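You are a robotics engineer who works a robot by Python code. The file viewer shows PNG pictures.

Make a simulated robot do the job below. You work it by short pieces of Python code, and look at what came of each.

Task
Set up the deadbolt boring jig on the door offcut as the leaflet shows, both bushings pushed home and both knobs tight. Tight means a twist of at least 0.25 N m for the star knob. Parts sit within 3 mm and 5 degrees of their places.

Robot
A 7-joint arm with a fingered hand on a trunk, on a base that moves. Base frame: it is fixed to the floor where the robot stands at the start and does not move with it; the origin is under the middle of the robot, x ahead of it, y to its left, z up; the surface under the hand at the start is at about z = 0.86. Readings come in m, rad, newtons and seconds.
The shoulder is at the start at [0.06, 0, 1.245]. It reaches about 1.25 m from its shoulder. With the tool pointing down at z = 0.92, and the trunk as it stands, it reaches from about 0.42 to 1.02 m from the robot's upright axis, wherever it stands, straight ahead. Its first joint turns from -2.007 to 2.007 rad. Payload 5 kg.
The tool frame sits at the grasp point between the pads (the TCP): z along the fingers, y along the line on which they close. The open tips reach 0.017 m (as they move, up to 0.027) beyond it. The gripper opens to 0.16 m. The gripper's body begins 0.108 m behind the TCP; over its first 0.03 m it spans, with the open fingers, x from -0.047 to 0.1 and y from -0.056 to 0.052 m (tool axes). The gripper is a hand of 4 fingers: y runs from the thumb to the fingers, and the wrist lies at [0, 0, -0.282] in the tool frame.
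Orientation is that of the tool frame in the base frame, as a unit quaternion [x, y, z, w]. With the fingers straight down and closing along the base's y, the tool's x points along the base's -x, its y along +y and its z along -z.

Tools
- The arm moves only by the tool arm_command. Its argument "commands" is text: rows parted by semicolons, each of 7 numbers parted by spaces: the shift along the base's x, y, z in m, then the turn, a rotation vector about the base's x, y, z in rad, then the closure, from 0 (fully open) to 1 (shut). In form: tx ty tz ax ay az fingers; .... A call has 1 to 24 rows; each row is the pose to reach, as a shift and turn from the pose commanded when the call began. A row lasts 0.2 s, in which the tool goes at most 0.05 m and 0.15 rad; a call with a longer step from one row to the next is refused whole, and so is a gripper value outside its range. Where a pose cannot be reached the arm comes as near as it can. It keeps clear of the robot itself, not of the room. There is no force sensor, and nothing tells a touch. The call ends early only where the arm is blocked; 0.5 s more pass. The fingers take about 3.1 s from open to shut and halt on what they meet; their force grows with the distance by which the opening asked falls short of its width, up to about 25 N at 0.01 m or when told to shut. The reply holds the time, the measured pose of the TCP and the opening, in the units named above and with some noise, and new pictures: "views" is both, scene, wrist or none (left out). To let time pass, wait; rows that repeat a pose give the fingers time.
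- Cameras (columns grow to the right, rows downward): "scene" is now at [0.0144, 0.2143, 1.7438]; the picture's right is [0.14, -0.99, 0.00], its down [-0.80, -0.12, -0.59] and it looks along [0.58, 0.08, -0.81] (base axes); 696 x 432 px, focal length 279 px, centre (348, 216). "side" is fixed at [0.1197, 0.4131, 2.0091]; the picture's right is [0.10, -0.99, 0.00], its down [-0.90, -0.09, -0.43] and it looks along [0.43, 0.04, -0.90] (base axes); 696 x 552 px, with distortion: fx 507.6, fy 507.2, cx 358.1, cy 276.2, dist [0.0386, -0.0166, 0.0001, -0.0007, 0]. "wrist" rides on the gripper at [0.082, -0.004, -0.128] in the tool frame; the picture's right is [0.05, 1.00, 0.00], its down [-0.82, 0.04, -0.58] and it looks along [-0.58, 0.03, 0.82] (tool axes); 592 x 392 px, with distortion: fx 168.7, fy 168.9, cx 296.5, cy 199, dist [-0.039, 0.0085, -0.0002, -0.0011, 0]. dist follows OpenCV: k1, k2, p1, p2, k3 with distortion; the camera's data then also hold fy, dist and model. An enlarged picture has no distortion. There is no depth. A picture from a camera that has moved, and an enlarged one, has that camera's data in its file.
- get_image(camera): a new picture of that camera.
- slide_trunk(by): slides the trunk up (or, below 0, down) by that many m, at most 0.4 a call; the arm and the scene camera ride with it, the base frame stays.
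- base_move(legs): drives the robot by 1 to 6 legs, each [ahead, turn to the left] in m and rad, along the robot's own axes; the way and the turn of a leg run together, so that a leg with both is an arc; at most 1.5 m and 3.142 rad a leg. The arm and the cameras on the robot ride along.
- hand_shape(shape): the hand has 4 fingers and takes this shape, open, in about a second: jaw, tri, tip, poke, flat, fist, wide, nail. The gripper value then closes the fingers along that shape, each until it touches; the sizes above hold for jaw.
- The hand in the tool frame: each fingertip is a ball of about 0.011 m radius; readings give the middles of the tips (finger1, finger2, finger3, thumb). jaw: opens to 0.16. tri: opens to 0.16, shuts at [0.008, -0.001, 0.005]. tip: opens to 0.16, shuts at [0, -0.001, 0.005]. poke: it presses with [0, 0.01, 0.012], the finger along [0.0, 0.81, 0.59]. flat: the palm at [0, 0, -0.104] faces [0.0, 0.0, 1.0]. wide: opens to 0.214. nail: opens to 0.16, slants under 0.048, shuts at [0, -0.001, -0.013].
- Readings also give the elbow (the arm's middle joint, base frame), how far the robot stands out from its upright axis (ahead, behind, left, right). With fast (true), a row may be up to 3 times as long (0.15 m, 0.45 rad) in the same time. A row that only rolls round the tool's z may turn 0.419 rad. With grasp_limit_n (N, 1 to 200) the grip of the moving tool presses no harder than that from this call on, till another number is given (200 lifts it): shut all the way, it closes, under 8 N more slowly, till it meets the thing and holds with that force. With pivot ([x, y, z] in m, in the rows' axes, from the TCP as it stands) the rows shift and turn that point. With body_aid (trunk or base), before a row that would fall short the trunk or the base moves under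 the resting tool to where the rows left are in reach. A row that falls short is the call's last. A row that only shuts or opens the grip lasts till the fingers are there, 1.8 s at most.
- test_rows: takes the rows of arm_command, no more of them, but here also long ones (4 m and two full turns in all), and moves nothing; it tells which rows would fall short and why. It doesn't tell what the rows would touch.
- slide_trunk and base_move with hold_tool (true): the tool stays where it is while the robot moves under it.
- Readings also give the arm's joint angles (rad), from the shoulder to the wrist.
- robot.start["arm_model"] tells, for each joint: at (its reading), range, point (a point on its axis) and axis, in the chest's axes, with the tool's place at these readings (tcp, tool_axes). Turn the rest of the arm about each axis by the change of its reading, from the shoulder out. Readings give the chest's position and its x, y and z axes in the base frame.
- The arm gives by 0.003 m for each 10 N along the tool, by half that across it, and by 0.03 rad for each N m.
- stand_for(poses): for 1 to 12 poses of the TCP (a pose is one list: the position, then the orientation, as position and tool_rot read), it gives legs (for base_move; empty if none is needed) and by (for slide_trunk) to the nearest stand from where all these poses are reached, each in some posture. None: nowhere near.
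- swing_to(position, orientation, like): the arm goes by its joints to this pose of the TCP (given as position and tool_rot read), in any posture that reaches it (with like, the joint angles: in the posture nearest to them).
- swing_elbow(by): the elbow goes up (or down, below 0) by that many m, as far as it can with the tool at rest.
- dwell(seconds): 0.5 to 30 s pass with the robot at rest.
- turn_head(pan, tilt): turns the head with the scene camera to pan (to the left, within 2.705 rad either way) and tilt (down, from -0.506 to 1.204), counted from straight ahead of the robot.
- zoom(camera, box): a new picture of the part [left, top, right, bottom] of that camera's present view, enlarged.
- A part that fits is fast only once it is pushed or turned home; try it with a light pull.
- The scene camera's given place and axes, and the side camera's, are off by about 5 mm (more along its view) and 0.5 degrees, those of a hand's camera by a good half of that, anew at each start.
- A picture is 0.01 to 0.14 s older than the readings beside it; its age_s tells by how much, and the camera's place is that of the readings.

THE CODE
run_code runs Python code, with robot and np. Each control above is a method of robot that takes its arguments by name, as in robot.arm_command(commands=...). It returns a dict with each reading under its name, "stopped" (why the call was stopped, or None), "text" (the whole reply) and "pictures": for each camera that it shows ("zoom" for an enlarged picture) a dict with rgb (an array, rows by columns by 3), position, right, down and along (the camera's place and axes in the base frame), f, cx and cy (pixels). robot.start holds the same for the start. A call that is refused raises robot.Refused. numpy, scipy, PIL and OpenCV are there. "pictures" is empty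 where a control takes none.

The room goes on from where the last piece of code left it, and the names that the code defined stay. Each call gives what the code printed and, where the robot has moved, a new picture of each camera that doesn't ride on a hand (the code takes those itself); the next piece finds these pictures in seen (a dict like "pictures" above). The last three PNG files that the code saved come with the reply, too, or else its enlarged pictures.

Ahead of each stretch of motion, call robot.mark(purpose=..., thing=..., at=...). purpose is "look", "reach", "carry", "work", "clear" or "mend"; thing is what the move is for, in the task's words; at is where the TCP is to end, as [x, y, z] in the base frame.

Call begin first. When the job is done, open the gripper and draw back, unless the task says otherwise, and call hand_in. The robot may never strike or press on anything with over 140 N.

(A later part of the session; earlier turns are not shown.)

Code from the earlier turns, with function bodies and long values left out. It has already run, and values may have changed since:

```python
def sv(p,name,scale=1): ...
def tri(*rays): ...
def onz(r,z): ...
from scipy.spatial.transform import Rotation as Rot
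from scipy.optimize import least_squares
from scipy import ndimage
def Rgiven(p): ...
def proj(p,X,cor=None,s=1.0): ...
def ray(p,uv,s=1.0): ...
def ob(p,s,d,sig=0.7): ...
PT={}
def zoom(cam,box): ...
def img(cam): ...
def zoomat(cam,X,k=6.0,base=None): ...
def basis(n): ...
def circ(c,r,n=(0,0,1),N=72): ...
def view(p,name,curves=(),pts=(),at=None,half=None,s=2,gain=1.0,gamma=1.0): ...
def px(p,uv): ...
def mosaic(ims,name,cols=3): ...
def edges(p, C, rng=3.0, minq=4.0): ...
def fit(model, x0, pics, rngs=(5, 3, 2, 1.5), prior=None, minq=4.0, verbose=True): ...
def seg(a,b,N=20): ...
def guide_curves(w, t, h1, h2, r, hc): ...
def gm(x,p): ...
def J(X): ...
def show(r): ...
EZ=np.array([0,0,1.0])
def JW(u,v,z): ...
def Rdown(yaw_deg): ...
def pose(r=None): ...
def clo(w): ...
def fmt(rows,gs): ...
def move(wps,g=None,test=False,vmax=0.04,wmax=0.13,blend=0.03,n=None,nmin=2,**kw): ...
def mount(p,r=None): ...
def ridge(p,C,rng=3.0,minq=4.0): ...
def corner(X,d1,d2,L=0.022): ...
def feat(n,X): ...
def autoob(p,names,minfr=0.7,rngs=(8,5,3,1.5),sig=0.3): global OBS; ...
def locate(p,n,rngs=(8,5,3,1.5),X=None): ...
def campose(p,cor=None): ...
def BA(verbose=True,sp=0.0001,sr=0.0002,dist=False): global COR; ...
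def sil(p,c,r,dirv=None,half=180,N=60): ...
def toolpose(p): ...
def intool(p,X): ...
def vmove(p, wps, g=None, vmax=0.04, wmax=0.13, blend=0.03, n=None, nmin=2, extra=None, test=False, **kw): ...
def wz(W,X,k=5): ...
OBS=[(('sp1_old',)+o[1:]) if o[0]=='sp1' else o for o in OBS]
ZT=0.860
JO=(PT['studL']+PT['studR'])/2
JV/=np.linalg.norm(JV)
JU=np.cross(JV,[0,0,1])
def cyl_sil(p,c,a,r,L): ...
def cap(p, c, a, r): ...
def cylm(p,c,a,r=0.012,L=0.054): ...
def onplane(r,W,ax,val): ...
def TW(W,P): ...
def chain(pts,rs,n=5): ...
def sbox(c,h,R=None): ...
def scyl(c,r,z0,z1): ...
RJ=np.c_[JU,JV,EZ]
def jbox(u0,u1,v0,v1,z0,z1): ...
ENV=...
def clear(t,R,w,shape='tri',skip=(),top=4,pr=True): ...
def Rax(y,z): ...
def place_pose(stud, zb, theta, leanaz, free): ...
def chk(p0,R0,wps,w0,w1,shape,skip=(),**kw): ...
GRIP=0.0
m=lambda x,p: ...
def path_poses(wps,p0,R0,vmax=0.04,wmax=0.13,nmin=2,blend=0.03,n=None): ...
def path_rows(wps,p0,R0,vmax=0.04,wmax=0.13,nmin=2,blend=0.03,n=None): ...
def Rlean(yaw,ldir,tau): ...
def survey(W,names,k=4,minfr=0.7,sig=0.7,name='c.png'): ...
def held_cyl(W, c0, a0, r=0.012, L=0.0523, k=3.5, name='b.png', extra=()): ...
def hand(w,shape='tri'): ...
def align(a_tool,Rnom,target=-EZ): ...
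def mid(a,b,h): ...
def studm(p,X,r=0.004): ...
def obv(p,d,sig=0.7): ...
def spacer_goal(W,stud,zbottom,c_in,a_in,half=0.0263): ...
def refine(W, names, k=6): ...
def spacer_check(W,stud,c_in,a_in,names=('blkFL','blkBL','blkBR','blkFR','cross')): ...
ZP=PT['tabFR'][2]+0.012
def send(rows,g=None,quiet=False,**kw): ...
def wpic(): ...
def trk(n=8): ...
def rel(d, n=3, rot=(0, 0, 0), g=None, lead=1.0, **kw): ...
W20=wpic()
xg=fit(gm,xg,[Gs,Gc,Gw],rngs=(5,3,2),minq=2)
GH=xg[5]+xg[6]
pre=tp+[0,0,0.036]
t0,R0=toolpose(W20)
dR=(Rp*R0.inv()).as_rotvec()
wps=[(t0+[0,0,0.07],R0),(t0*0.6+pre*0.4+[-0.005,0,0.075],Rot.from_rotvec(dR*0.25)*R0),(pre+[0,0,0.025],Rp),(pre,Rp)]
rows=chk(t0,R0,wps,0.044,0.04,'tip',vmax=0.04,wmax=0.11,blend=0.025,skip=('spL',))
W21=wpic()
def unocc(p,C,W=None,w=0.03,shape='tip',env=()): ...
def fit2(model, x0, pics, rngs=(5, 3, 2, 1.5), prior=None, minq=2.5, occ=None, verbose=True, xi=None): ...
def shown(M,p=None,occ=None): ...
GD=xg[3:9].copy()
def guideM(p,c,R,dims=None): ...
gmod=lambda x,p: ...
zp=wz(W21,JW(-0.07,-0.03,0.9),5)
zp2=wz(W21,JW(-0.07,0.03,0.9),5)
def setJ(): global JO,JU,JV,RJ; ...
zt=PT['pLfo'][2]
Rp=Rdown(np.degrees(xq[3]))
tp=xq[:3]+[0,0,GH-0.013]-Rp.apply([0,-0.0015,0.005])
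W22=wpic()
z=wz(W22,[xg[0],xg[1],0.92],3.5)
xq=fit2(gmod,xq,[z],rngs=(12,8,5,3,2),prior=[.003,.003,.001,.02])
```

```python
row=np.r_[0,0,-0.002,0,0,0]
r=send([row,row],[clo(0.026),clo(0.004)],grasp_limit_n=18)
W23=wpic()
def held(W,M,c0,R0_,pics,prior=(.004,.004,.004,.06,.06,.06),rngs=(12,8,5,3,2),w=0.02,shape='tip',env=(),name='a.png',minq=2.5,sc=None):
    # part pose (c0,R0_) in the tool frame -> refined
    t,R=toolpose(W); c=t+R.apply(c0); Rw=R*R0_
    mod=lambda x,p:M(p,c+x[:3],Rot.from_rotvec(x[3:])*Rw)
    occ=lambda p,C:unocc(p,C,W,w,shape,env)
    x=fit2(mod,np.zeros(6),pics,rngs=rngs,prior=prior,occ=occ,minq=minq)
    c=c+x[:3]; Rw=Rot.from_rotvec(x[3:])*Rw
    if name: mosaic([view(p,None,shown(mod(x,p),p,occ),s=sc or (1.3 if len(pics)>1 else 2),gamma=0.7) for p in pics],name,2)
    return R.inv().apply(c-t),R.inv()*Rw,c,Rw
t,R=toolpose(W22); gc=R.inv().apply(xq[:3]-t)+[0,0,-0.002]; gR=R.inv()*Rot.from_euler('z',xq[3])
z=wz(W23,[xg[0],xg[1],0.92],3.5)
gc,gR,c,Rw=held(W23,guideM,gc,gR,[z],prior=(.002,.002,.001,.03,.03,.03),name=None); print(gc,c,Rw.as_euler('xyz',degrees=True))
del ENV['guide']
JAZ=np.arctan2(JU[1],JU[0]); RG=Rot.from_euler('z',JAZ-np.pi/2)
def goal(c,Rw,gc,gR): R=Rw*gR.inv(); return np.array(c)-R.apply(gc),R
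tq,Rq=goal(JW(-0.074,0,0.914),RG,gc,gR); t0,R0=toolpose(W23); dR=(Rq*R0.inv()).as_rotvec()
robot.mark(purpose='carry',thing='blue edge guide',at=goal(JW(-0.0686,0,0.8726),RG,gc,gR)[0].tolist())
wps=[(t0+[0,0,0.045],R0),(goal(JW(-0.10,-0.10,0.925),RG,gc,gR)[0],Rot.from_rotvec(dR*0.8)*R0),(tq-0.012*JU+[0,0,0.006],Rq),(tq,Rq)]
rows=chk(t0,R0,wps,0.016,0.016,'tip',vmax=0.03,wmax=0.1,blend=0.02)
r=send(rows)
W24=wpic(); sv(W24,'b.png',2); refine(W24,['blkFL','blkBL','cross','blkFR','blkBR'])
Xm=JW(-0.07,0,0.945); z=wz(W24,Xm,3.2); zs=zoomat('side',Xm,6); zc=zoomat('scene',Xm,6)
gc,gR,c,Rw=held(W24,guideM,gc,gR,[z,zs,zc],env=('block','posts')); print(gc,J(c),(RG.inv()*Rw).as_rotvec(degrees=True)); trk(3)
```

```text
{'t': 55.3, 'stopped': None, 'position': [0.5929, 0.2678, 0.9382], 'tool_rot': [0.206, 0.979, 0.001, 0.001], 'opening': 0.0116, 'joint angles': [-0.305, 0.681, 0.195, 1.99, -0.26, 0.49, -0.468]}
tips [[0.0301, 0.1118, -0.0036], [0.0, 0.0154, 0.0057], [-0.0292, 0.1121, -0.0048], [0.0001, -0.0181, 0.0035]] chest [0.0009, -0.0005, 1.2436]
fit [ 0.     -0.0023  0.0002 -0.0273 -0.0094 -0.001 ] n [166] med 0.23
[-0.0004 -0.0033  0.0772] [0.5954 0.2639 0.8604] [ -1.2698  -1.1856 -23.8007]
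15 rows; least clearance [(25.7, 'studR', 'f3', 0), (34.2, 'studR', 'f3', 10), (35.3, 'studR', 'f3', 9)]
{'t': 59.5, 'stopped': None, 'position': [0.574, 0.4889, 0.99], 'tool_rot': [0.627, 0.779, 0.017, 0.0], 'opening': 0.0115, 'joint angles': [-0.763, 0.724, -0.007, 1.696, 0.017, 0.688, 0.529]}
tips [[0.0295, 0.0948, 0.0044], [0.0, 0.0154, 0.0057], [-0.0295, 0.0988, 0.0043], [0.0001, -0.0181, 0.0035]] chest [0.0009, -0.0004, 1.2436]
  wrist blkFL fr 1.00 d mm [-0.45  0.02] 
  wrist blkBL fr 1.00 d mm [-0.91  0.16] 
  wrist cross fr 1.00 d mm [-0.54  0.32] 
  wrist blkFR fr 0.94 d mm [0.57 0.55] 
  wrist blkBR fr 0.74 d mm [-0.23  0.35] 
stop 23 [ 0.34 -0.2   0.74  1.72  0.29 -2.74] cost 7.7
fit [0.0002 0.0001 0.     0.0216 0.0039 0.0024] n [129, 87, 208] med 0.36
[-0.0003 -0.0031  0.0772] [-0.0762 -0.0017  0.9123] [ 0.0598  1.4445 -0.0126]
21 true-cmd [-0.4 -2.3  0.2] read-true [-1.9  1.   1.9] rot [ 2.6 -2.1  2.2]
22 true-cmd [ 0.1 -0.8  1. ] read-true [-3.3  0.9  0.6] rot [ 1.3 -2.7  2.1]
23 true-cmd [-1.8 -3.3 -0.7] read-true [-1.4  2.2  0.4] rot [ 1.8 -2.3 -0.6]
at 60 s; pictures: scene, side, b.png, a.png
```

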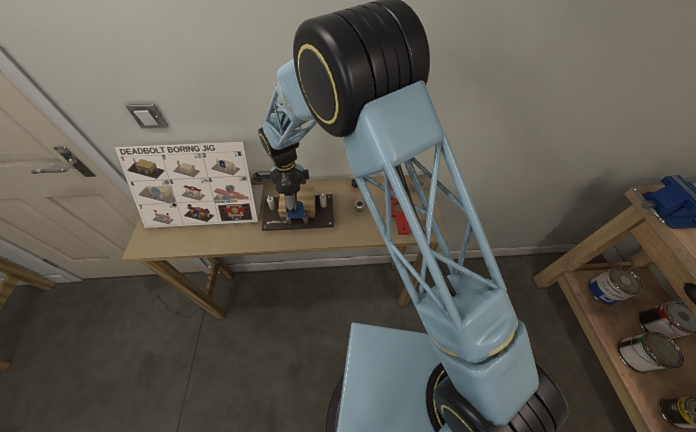

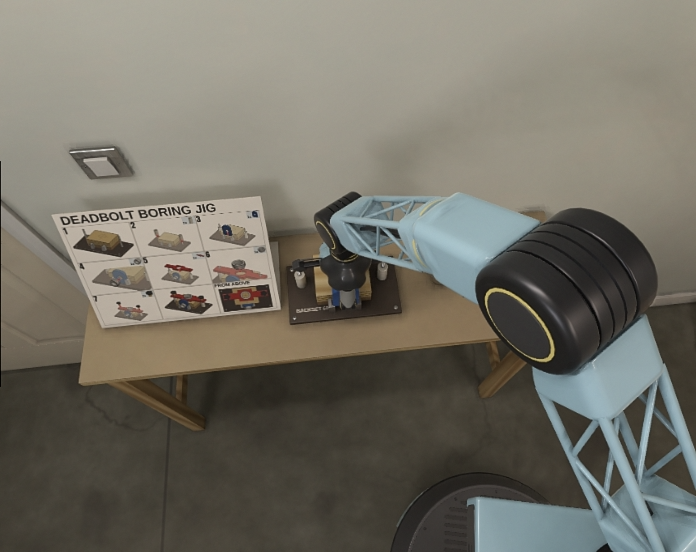

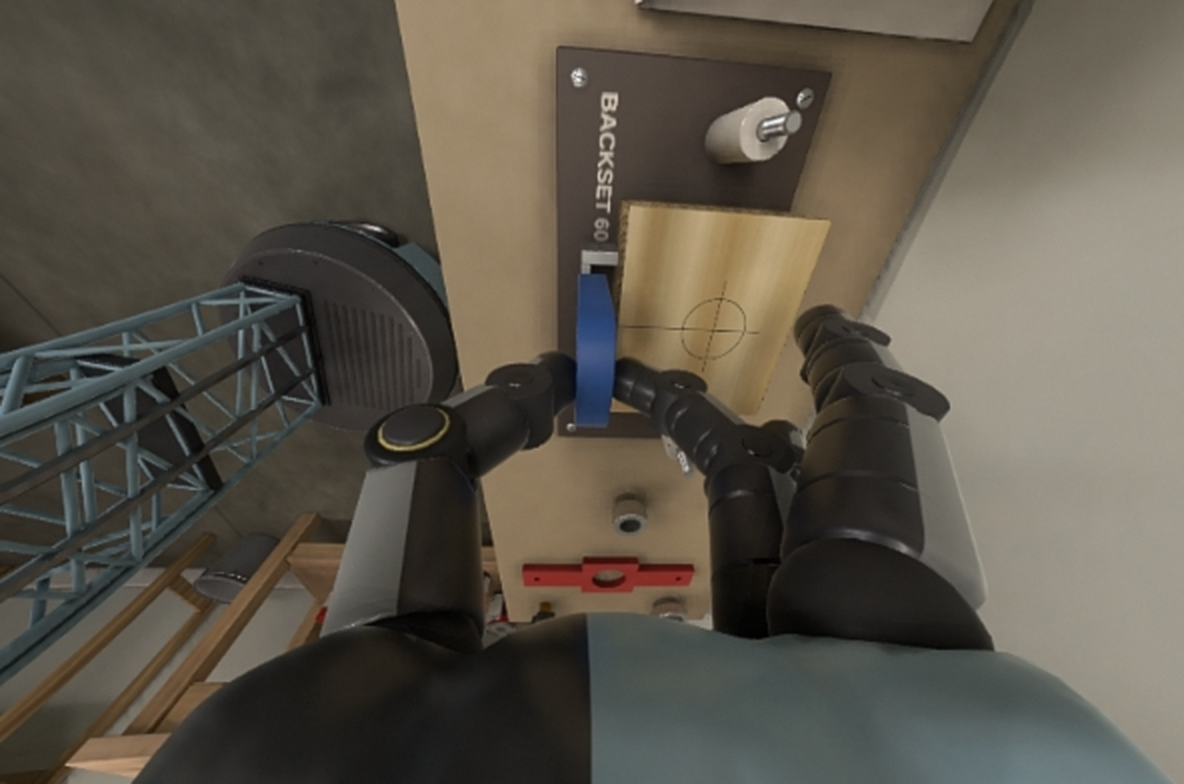

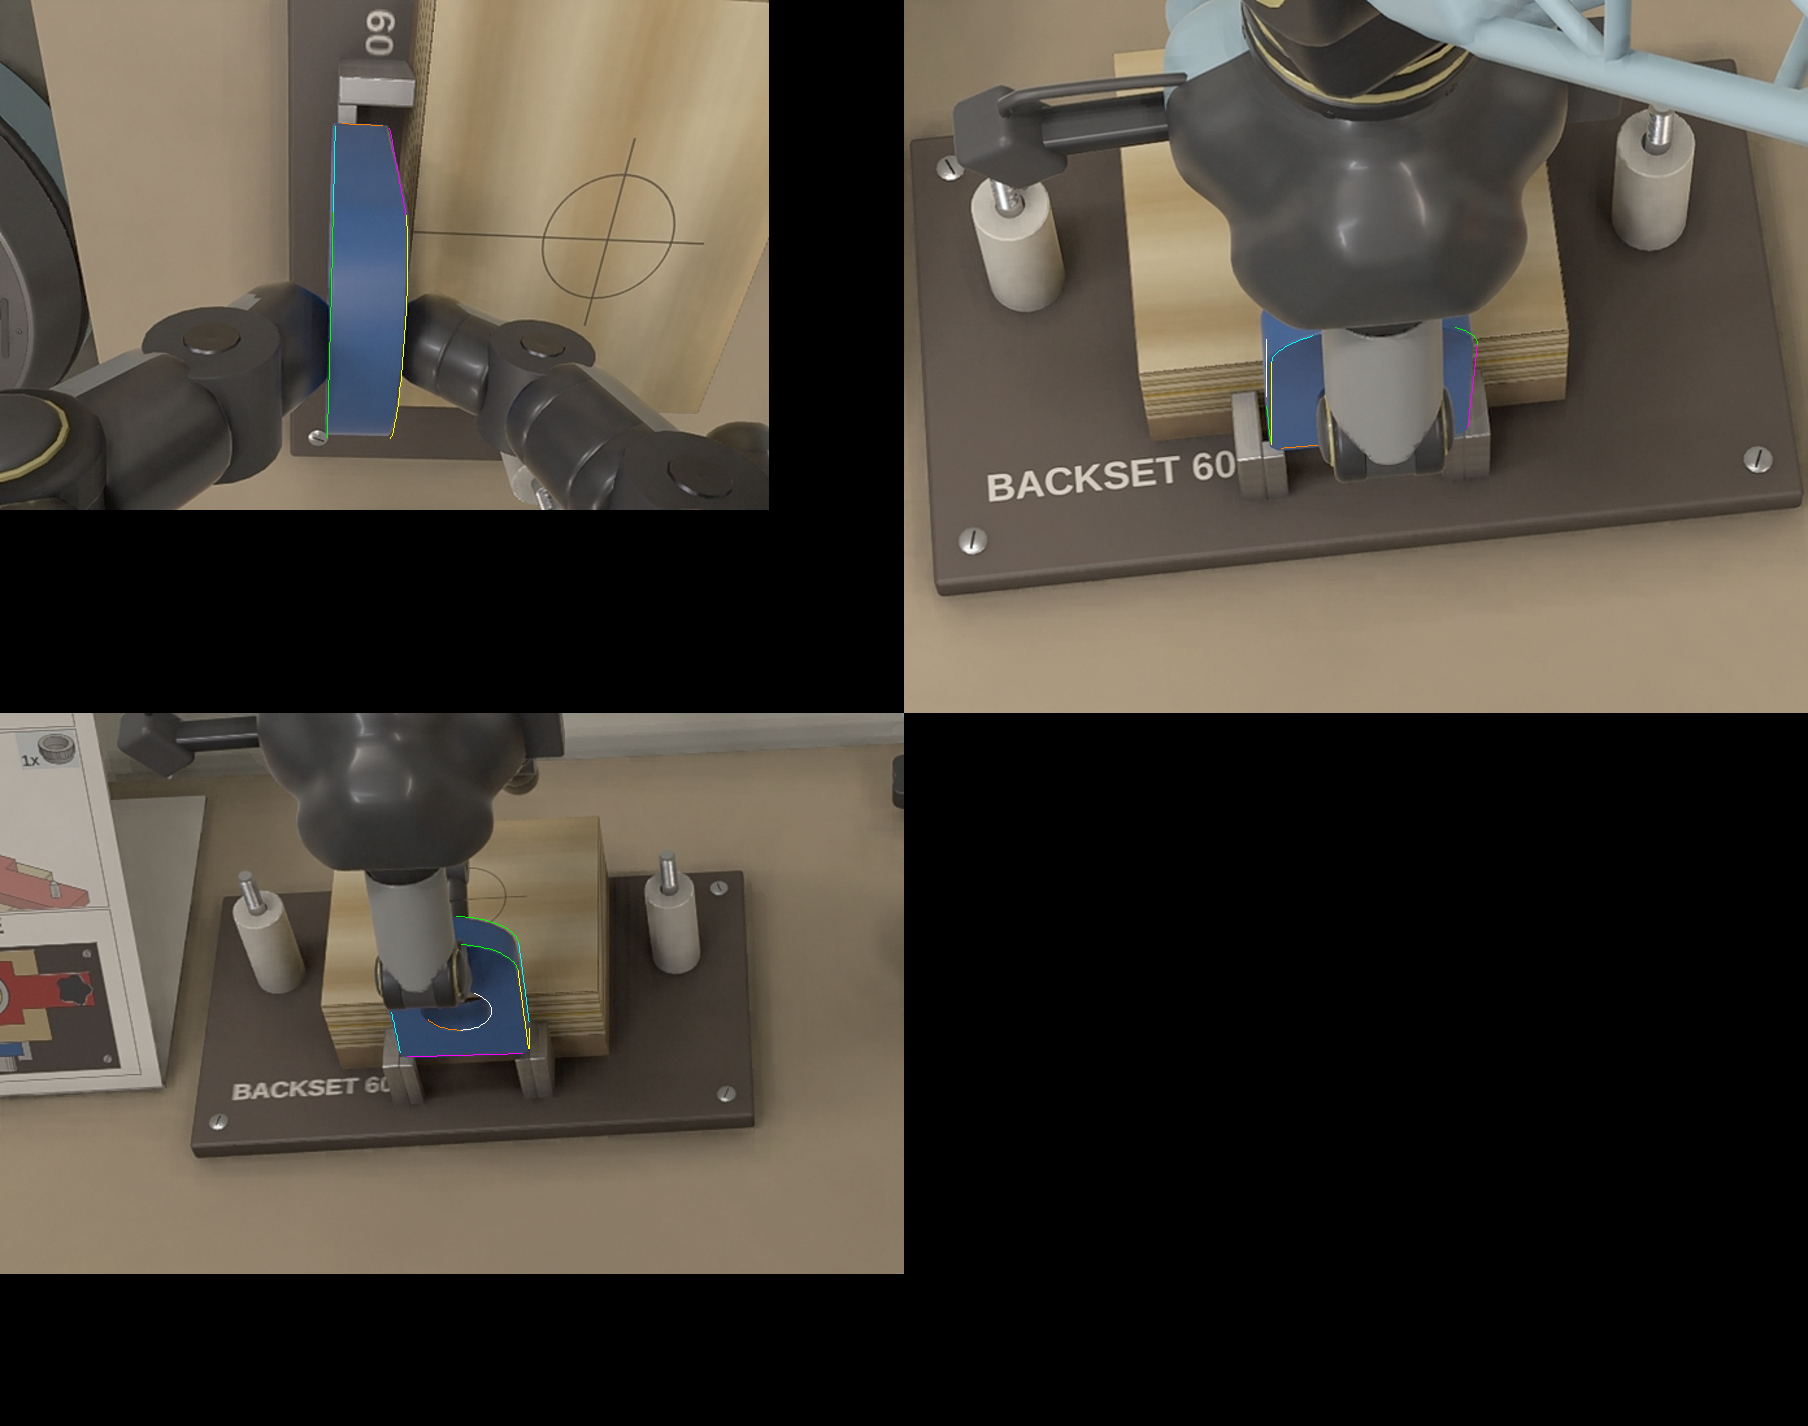

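```python
def held(W,M,c0,R0_,pics,prior=(.004,.004,.004,.06,.06,.06),rngs=(12,8,5,3,2),w=0.02,shape='tip',env=(),name='a.png',minq=2.5,at=None,rad=0.06,size=520):
    t,R=toolpose(W); c=t+R.apply(c0); Rw=R*R0_; c1,R1=c,Rw
    mod=lambda x,p:M(p,c1+x[:3],Rot.from_rotvec(x[3:])*R1)
    occ=lambda p,C:unocc(p,C,W,w,shape,env)
    x=fit2(mod,np.zeros(6),pics,rngs=rngs,prior=prior,occ=occ,minq=minq)
    c=c+x[:3]; Rw=Rot.from_rotvec(x[3:])*Rw
    if name:
        ims=[]; X=c if at is None else at
        for p in pics:
            o,Rc=campose(p); h=min(rad*p['f']/((X-o)@Rc[:,2]),200); ims.append(view(p,None,shown(mod(x,p),p,occ),at=X,half=h,s=size/2/h,gamma=0.7))
        mosaic(ims,name,3)
    return R.inv().apply(c-t),R.inv()*Rw,c,Rw
def guide_check(W,gc,gR):
    refine(W,['blkFL','blkBL','cross']); t,R=toolpose(W); Xm=t+R.apply(gc)+[0,0,0.03]
    z=wz(W,Xm,3.2); zs=zoomat('side',Xm,6); zc=zoomat('scene',Xm,6)
    gc,gR,c,Rw=held(W,guideM,gc,gR,[z,zs,zc],env=('block','posts'),at=Xm,rngs=(8,5,3,2)); print(gc,J(c),(RG.inv()*Rw).as_rotvec(degrees=True)); return gc,gR
tq,Rq=goal(JW(-0.0687,-0.0003,0.9085),RG,gc,gR)
r=vmove(W24,[(tq,Rq)],n=3)
W25=wpic(); gc,gR=guide_check(W25,gc,gR); trk(2)
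```

```text
{'t': 60.6, 'stopped': None, 'position': [0.582, 0.4928, 0.9865], 'tool_rot': [0.627, 0.779, 0.006, 0.011], 'opening': 0.0115, 'joint angles': [-0.784, 0.749, -0.028, 1.655, 0.0, 0.723, 0.55]}
tips [[0.0295, 0.0948, 0.0044], [0.0, 0.0154, 0.0057], [-0.0295, 0.0988, 0.0043], [0.0001, -0.0181, 0.0035]] chest [0.001, -0.0004, 1.2436]
  wrist blkFL fr 1.00 d mm [0.04 0.25] 
  wrist blkBL fr 1.00 d mm [-0.05  0.31] 
  wrist cross fr 1.00 d mm [0.03 0.34] 
stop 24 [-0.05 -0.22  0.11 -0.13 -0.06 -0.52] cost 0.1
fit [-0.0003  0.0002 -0.      0.0055  0.0036 -0.001 ] n [146, 95, 209] med 0.45
[-0.     -0.0034  0.0772] [-0.0682 -0.0009  0.9089] [-0.2851 -0.0132 -0.0764]
23 true-cmd [-1.8 -3.3 -0.7] read-true [-1.4  2.2  0.4] rot [ 1.8 -2.3 -0.6]
24 true-cmd [-0.8 -3.4 -0.2] read-true [-1.1  1.4  0.3] rot [-5.  -1.1 -0.9]
at 61 s; pictures: scene, side, a.png
```

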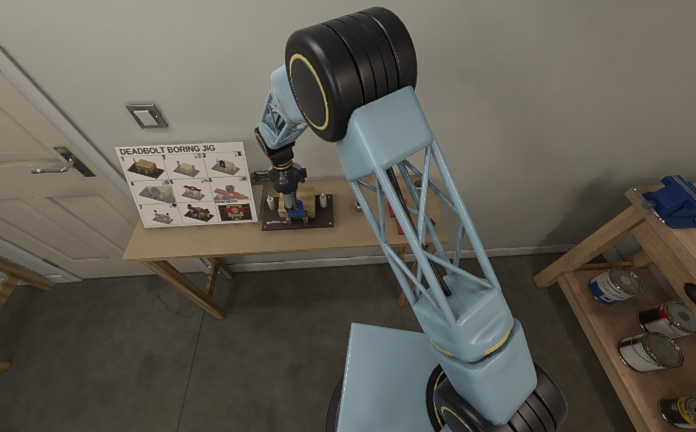

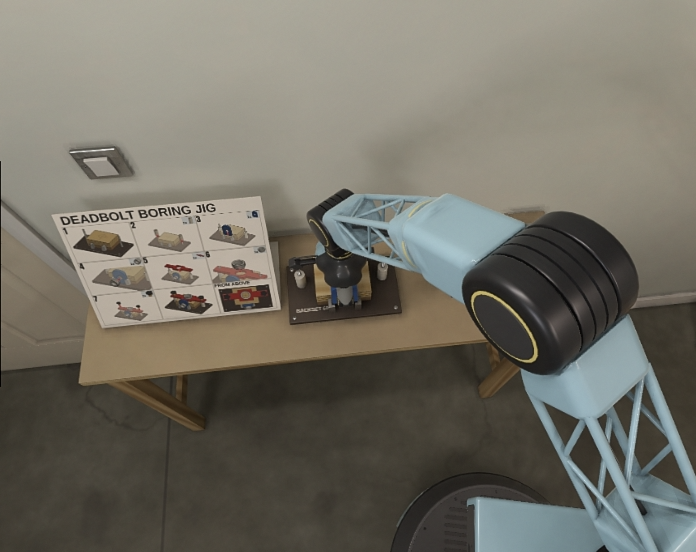

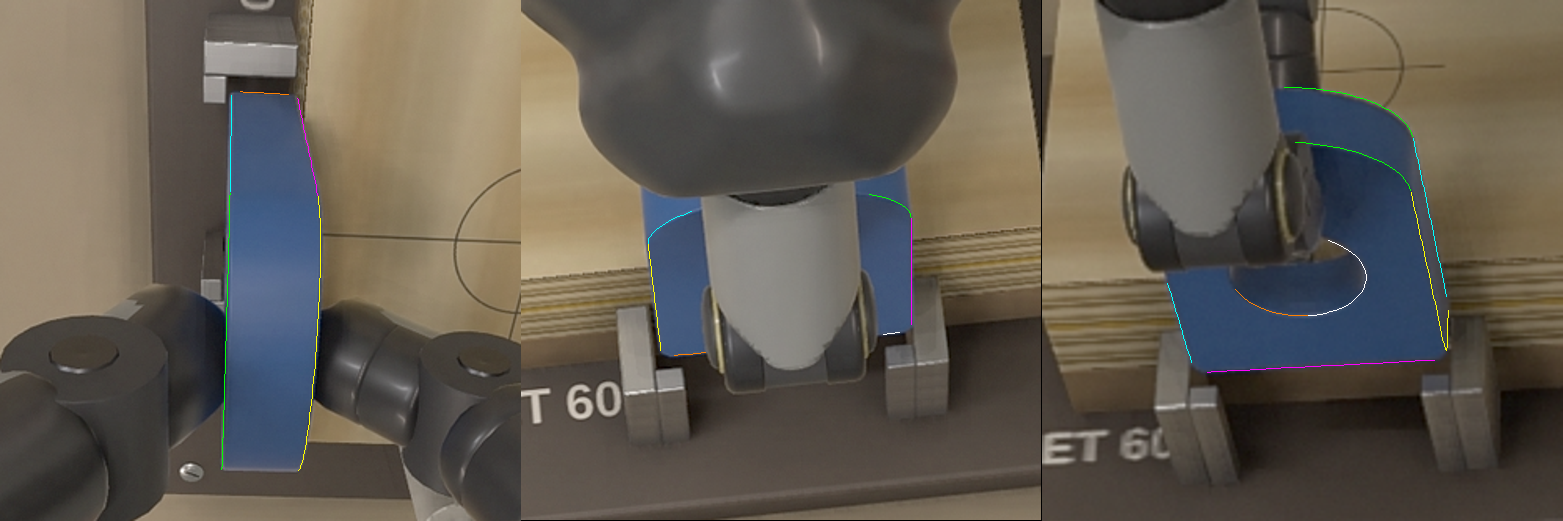

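```python
d=0.0005*JV-0.015*EZ
r=rel(d,4,lead=4)
W26=wpic(); gc,gR=guide_check(W26,gc,gR); trk(2)
```

```text
{'t': 61.9, 'stopped': None, 'position': [0.5801, 0.4938, 0.9713], 'tool_rot': [0.627, 0.779, 0.006, 0.011], 'opening': 0.0114, 'joint angles': [-0.784, 0.77, -0.026, 1.656, 0.0, 0.702, 0.552]}
tips [[0.0295, 0.0948, 0.0044], [0.0, 0.0154, 0.0057], [-0.0295, 0.0988, 0.0043], [0.0001, -0.0181, 0.0035]] chest [0.0008, -0.0004, 1.2436]
  wrist blkFL fr 1.00 d mm [0.27 0.01] 
  wrist blkBL fr 1.00 d mm [0.31 0.23] 
  wrist cross fr 0.97 d mm [0.46 0.09] 
stop 25 [-0.22 -0.05 -0.15  0.15  0.07 -1.41] cost 0.4
fit [ 0.0001  0.0003  0.0001  0.0009 -0.0027 -0.    ] n [138, 82, 157] med 0.43
[ 0.0002 -0.0032  0.0771] [-0.0683 -0.0002  0.8938] [-0.139   0.0936 -0.0446]
24 true-cmd [-0.8 -3.4 -0.2] read-true [-1.1  1.4  0.3] rot [-5.  -1.1 -0.9]
25 true-cmd [-1.  -3.7 -0.4] read-true [-2.7  2.1  0.3] rot [-3.6 -0.5 -0.3]
at 62 s; pictures: scene, side, a.png
```

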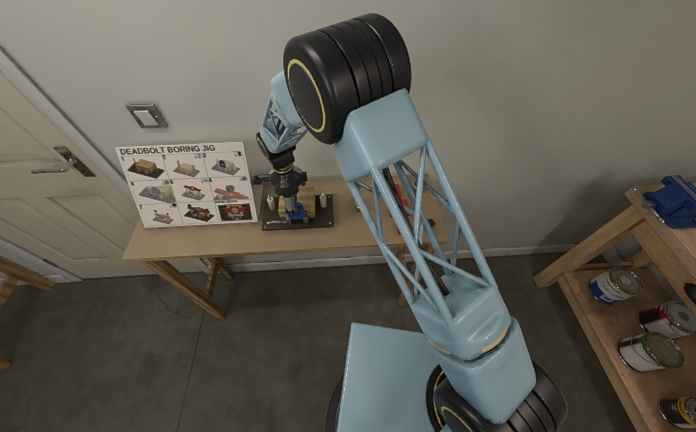

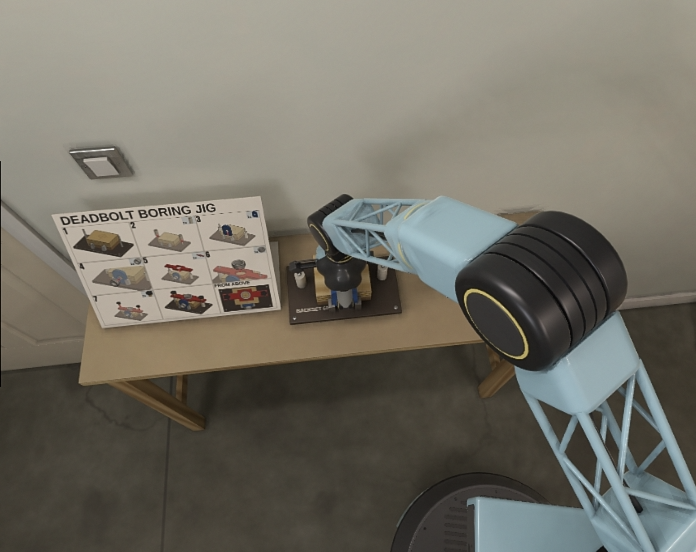

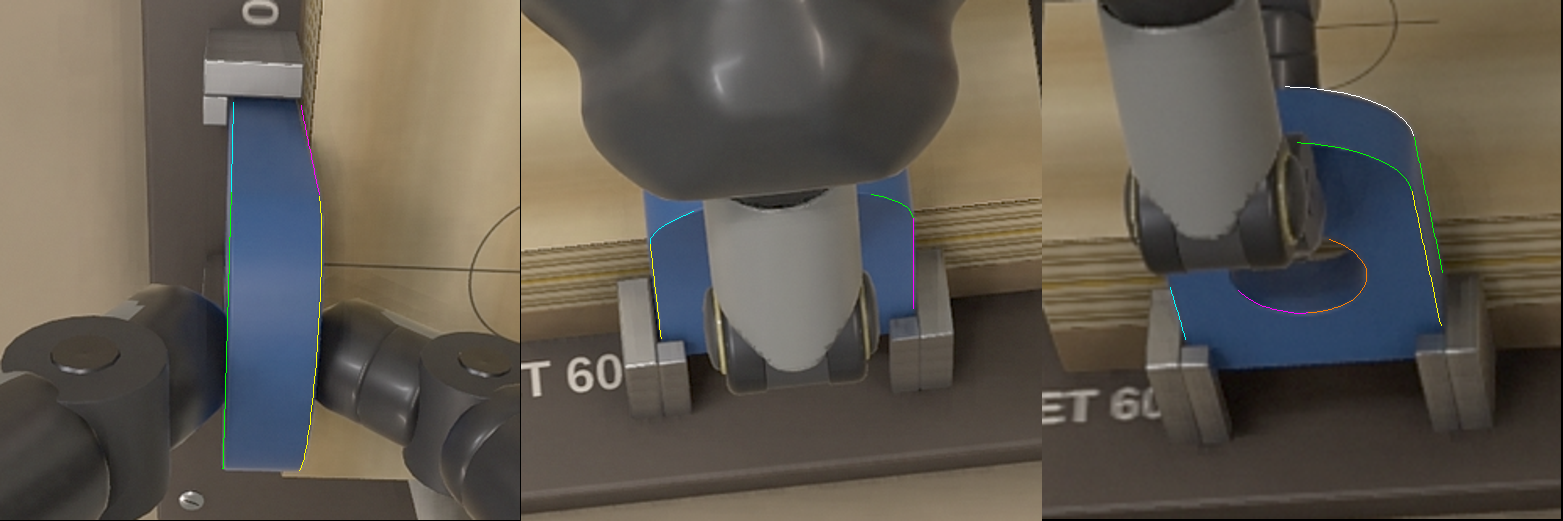

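```python
r=rel([0,0,-0.0225],4)
W27=wpic(); gc,gR=guide_check(W27,gc,gR); trk(2)
ENV['guide']=jbox(-0.0765,-0.0605,-0.03,0.03,ZP,ZP+0.085)
PB=PT['bushS']
for phi in(35,40,45):
  for d in(-45,-30,-20,-10,0,15,30):
    R=Rot.from_euler('z',d,degrees=True)*Rlean(np.degrees(JAZ)-90,-JV,phi); t=PB-[0,0,0.008]-R.apply([0,-0.002,0.005])
    print(phi,d,clear(t,R,0.058,'tip',skip=('bushS',),pr=False)[:2])
for th in(45,50,55):
    R=Rlean(np.degrees(JAZ),-JU,th); t=JW(-0.096,0,0.9076)-R.apply([0,-0.002,0.005]); print(th,clear(t,R,0.04,'tip',pr=False)[:5])
```

```text
{'t': 63.0, 'stopped': None, 'position': [0.5817, 0.4938, 0.95], 'tool_rot': [0.627, 0.779, 0.006, 0.011], 'opening': 0.0114, 'joint angles': [-0.784, 0.799, -0.026, 1.655, 0.0, 0.674, 0.552]}
tips [[0.0295, 0.0948, 0.0044], [0.0, 0.0154, 0.0057], [-0.0295, 0.0988, 0.0043], [0.0001, -0.0181, 0.0035]] chest [0.0009, -0.0003, 1.2436]
  wrist blkFL fr 1.00 d mm [ 0.24 -0.1 ] 
  wrist blkBL fr 1.00 d mm [0.76 0.23] 
  wrist cross fr 0.85 d mm [ 0.77 -0.28] 
stop 26 [-0.09 -0.03 -0.79  0.29  0.21 -1.41] cost 0.7
fit [-0.0013 -0.     -0.0002 -0.0009  0.0173 -0.0018] n [125, 60, 96] med 0.28
[ 0.0005 -0.0045  0.0773] [-0.0692  0.0003  0.8726] [-1.1811  0.1591 -0.1515]
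25 true-cmd [-1.  -3.7 -0.4] read-true [-2.7  2.1  0.3] rot [-3.6 -0.5 -0.3]
26 true-cmd [-0.6 -3.2  1.1] read-true [-1.6  1.6  0. ] rot [-5.4  0.2 -0.4]
35 -45 [(-2.0, 'table', 'f3'), (14.8, 'bridgeA', 'f3')]
35 -30 [(-2.0, 'table', 'f3'), (11.2, 'knob1', 'f1')]
35 -20 [(-2.0, 'table', 'f3'), (3.9, 'knob1', 'f1')]
35 -10 [(-2.0, 'table', 'f3'), (3.3, 'knob1', 'f1')]
35 0 [(-2.0, 'table', 'f3'), (5.8, 'knob1', 'f3')]
35 15 [(-14.0, 'knob1', 'f3'), (-2.0, 'table', 'f3')]
35 30 [(-13.8, 'knob1', 'f3'), (-2.0, 'table', 'f3')]
40 -45 [(-4.0, 'table', 'f3'), (13.4, 'bridgeA', 'f3')]
40 -30 [(-4.0, 'table', 'f3'), (13.7, 'knob1', 'f1')]
40 -20 [(-4.0, 'table', 'f3'), (6.2, 'knob1', 'f1')]
40 -10 [(-4.0, 'table', 'f3'), (5.4, 'knob1', 'f1')]
40 0 [(-4.0, 'table', 'f3'), (4.5, 'knob1', 'f3')]
40 15 [(-17.2, 'knob1', 'f3'), (-4.0, 'table', 'f3')]
40 30 [(-15.4, 'knob1', 'f3'), (-4.0, 'table', 'f3')]
45 -45 [(-5.9, 'table', 'f3'), (11.9, 'bridgeB', 'f3')]
45 -30 [(-5.9, 'table', 'f3'), (15.3, 'table', 'f2')]
45 -20 [(-5.9, 'table', 'f3'), (8.6, 'knob1', 'f1')]
45 -10 [(-5.9, 'table', 'f3'), (7.4, 'knob1', 'f1')]
45 0 [(-5.9, 'table', 'f3'), (3.2, 'knob1', 'f3')]
45 15 [(-17.9, 'knob1', 'f3'), (-5.9, 'table', 'f3')]
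45 30 [(-15.2, 'knob1', 'f3'), (-5.9, 'table', 'f3')]
45 [(1.1, 'posts', 'f2'), (1.2, 'posts', 'th'), (7.7, 'guide', 'th'), (7.8, 'guide', 'f2'), (11.8, 'plate', 'f1')]
50 [(1.1, 'posts', 'f2'), (1.2, 'posts', 'th'), (7.7, 'guide', 'f2'), (7.7, 'guide', 'th'), (9.2, 'plate', 'f1')]
55 [(1.0, 'posts', 'f2'), (1.3, 'posts', 'th'), (6.6, 'plate', 'f1'), (7.6, 'guide', 'f2'), (7.7, 'guide', 'th')]
at 63 s; pictures: scene, side, a.png
```

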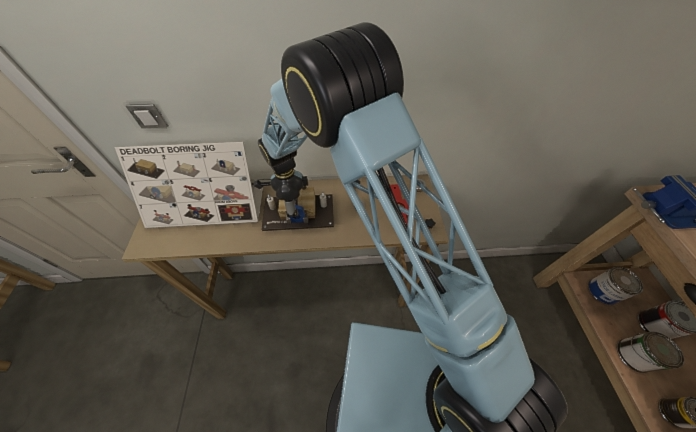

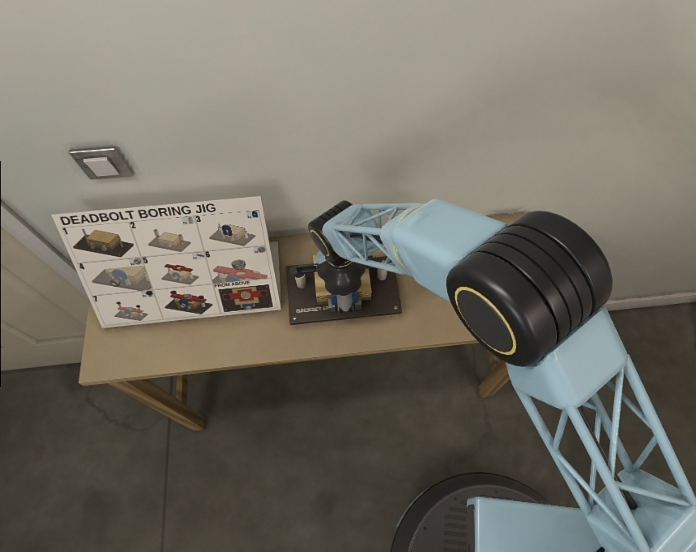

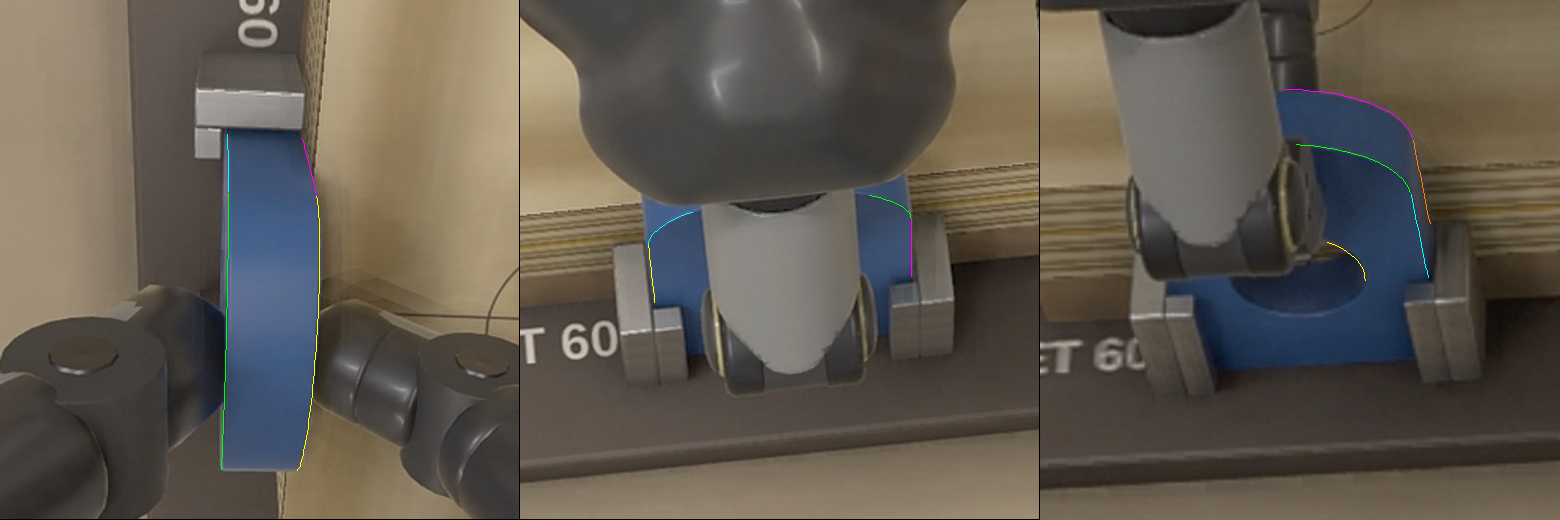

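```python
PHI=37; Rp=Rot.from_euler('z',-35,degrees=True)*Rlean(np.degrees(JAZ)-90,-JV,PHI); tp=PB-[0,0,0.0065]-Rp.apply([0,-0.0015,0.005]); pre=tp+[0,0,0.034]
t0,R0=toolpose(W27); dR=(Rp*R0.inv()).as_rotvec()
wps=[(t0+[0,0,0.045],R0),(t0*0.4+pre*0.6-0.02*JU+[0,0,0.065],Rot.from_rotvec(dR*0.65)*R0),(pre+[0,0,0.025],Rp),(pre,Rp)]
rows=chk(t0,R0,wps,0.036,0.062,'tip',vmax=0.035,wmax=0.1,blend=0.02)
Rf=Rlean(np.degrees(JAZ),-JU,90-PHI); tf=JW(-0.096,0,0.9076)-Rf.apply([0,-0.002,0.005])
rel_=lambda t,R:np.r_[t-t0,(R*R0.inv()).as_rotvec()]
seq=[rel_(pre,Rp),rel_(tp,Rp),rel_(tp+[0,0,0.06],Rp),rel_(tf-0.03*JU+[0,0,0.02],Rf),rel_(tf,Rf)]
print(robot.test_rows(commands=fmt(seq,[GRIP]*5))['text'])
robot.mark(purpose='clear',thing='blue edge guide',at=(t0+[0,0,0.045]).tolist())
r=send([np.zeros(6)],clo(0.036),quiet=True)
robot.mark(purpose='reach',thing='small bushing',at=tp.tolist())
r=send(rows,[clo(0.036)]*2+[clo(0.062)]*(len(rows)-2)); print(r['elbow'])
W28=wpic(); sv(W28,'a.png',2); print(toolpose(W28)[0]-pre); trk(2)
z=wz(W28,PB,4); q=locate(z,'bushS',(14,8,5,3)); print(q[1:],PB); view(z,'b.png',feat('bushS',q[2]),s=1.5,gamma=0.7)
```

```text
14 rows; least clearance [(13.1, 'guide', 'th', 0), (22.7, 'bushS', 'th', 13), (23.9, 'guide', 'th', 1)]
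every row is in reach
fingertips at the last pose, as now bent (base frame): [[0.514, 0.578, 0.884], [0.55, 0.504, 0.907], [0.548, 0.588, 0.932], [0.555, 0.471, 0.908]]
{'t': 69.0, 'stopped': None, 'position': [0.6771, 0.2667, 0.9261], 'tool_rot': [0.789, 0.526, 0.265, -0.178], 'opening': 0.0608, 'joint angles': [0.408, 0.949, 0.747, 2.058, 1.011, 0.007, -0.613]}
tips [[0.0299, 0.1251, -0.0142], [-0.0002, 0.0413, 0.0063], [-0.0295, 0.1252, -0.0154], [0.0006, -0.0423, 0.0039]] chest [0.0009, -0.0007, 1.2439]
[0.4635, -0.1417, 1.5066]
[-0.0002 -0.0013 -0.0017]
26 true-cmd [-0.6 -3.2  1.1] read-true [-1.6  1.6  0. ] rot [-5.4  0.2 -0.4]
27 true-cmd [-0.7 -4.4 -0.6] read-true [-1.9  3.3  1. ] rot [-2.   2.   3.1]
(np.float64(1.0), array([0.6789, 0.2668, 0.8952]), array([-0.0068])) [0.679  0.268  0.8952]
at 69 s; pictures: scene, side, a.png, b.png
```

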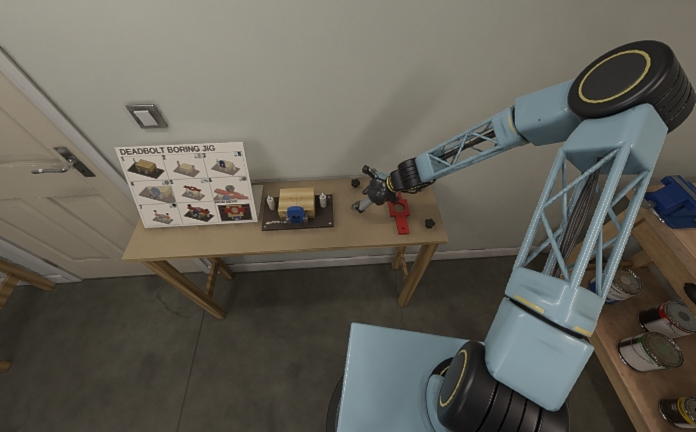

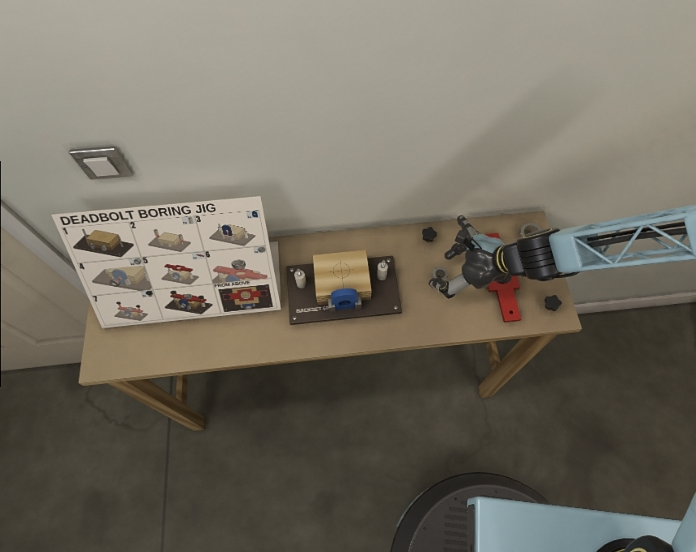

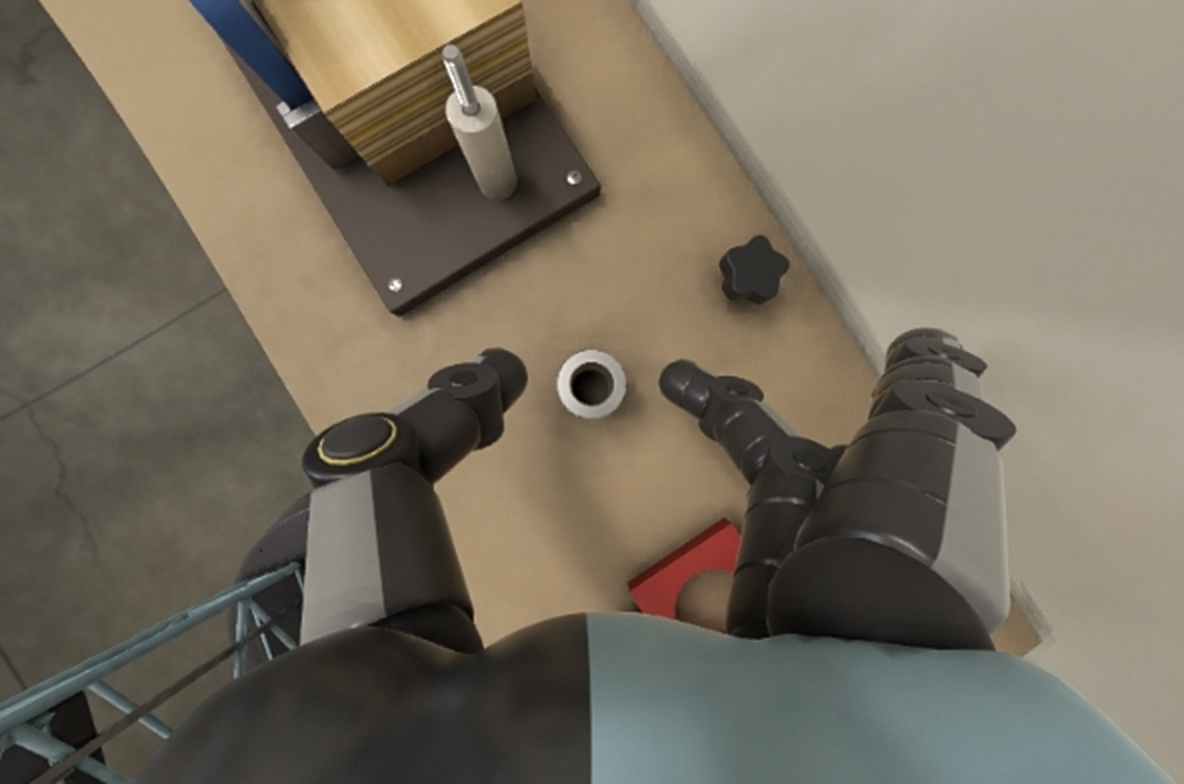

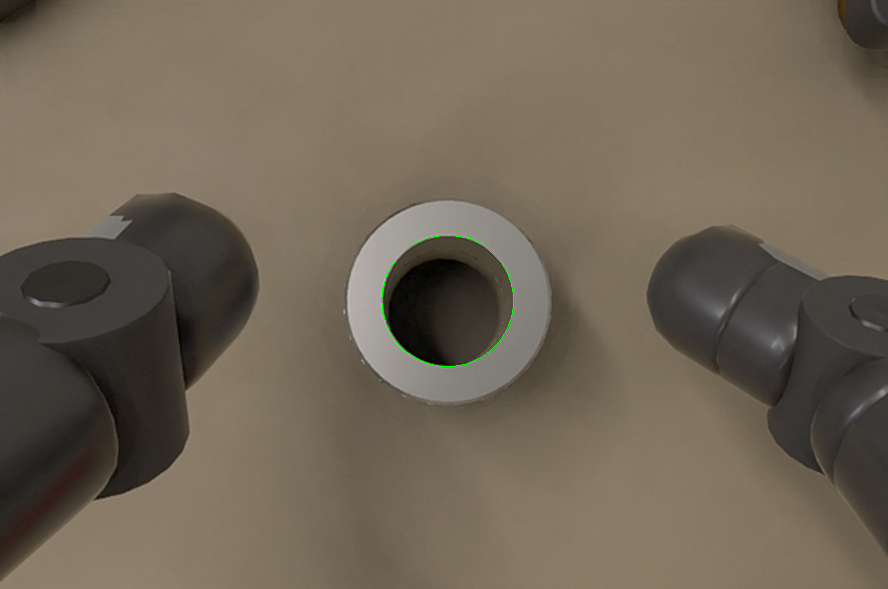

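```python
S0=img('side'); C0=img('scene'); Xm=JW(-0.07,0,0.915); zs=zoomat('side',Xm,6,S0); zc=zoomat('scene',Xm,6,C0)
gmod6=lambda x,p:guideM(p,JW(*x[:3]),RG*Rot.from_rotvec(x[3:6]))
ENV['lipL']=jbox(-0.083,-0.0775,0.024,0.0385,ZP,0.905); ENV['lipR']=jbox(-0.083,-0.0775,-0.0385,-0.024,ZP,0.905); ENV['postL']=jbox(-0.083,-0.06,0.0308,0.0385,ZP,0.905); ENV['postR']=jbox(-0.083,-0.06,-0.0385,-0.0308,ZP,0.905); ENV.pop('posts',None)
POSTS=('lipL','lipR','postL','postR','block')
oc=lambda p,C:unocc(p,C,None,env=POSTS)
xs=fit2(gmod6,[-0.069,0,0.8722,0,0,0],[zs,zc],rngs=(5,3,2,1.5),prior=[.002,.002,.0005,.02,.01,.02],occ=oc)
zb=[o[1] for o in OBS if o[0]=='bushS' and o[1].get('stop')==4][0]
def bushM(p,c,a,dims,inner=True):
    # c: centre of the head's face; a: axis toward the shank
    rh,hh,rs,L,rb=dims; a=a/np.linalg.norm(a); out=[]
    out+=cyl_sil(p,c+a*(hh/2+0.0005),a,rh,hh-0.002); out+=cyl_sil(p,c+a*(hh+L)/2,a,rs,L-hh-0.002)
    out+=[cap(p,c+a*hh,a,rh),cap(p,c+a*(L-0.001),a,rs),circ(c,rb,a)]
    return [(C,np.ones(len(C),bool)) for C in out]
BS=[0.02,0.02,0.015,0.0355,0.012]
mosaic([view(zs,None,shown(gmod6(xs,zs),zs,oc),at=Xm,half=130,s=2,gamma=0.7),view(zc,None,shown(gmod6(xs,zc),zc,oc),at=Xm,half=87,s=3,gamma=0.7),
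        view(zb,None,shown(bushM(zb,PT['bushS'],-EZ,BS)),at=PT['bushS']-[0,0,0.018],half=65,s=4,gamma=0.7)],'a.png',3)
HOLE=JW(*xs[:3])+(RG*Rot.from_rotvec(xs[3:6])).apply([0,-GD[1]/2,GD[5]]); print(J(HOLE))
```

```text
fit [-0.0687  0.0003  0.8716  0.0105  0.0022  0.0016] n [240, 261] med 0.25
[-0.0768  0.0002  0.9071]
at 69 s; pictures: a.png
```

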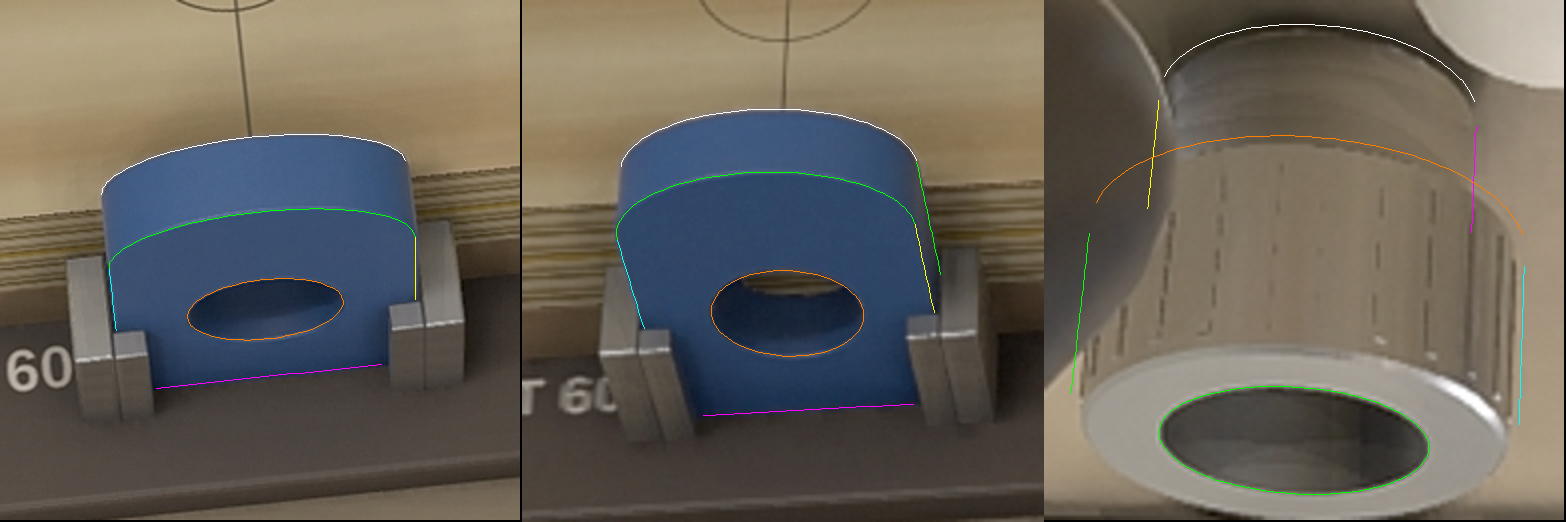

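```python
refine(W28,['bushS','blkFR'])
BS=[0.0195,0.0195,0.015,0.0352,0.012]
tp=PT['bushS']-[0,0,0.007]-Rp.apply([0,-0.0015,0.005])
r=vmove(W28,[(tp,Rp)],g=clo(0.055),vmax=0.01)
W29=wpic(); z=wz(W29,PB,4); q=locate(z,'bushS',(14,8,5,3)); print(q[1:],PB); view(z,'b.png',feat('bushS',q[2]),s=1.5,gamma=0.7)
t,R=toolpose(W29); print('pinch - wanted',(t+R.apply([0,-0.0015,0.005])-(q[2]-[0,0,0.007]))*1000, intool(z,q[2]-[0,0,0.007])); trk(2)
```

```text
wrist bushS fr 1.00 d mm [-0.03 -1.25] 
  wrist blkFR fr 1.00 d mm [-0.1  -1.64] 
stop 27 [ 0.06  1.1   0.16  0.78  0.17 -1.02] cost 0.8
{'t': 70.4, 'stopped': None, 'position': [0.6781, 0.2662, 0.893], 'tool_rot': [0.789, 0.526, 0.265, -0.178], 'opening': 0.0543, 'joint angles': [0.438, 1.047, 0.782, 2.04, 0.963, -0.059, -0.634]}
tips [[0.0293, 0.1243, -0.016], [0.0001, 0.0373, 0.006], [-0.0297, 0.1221, -0.0119], [0.0002, -0.0422, 0.0046]] chest [0.0008, -0.0007, 1.2439]
(np.float64(1.0), array([0.6788, 0.2688, 0.8952]), array([-0.0059])) [0.679  0.268  0.8952]
pinch - wanted [-0.0846 -0.1124  0.161 ] [ 0.     -0.0015  0.0052]
27 true-cmd [-0.7 -3.2 -0.4] read-true [-2.   2.1  0.9] rot [-1.2  2.2  2.1]
28 true-cmd [-1.  -2.5 -0.3] read-true [-0.8  0.9  0.6] rot [1.4 0.7 4.4]
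at 70 s; pictures: scene, side, b.png
```

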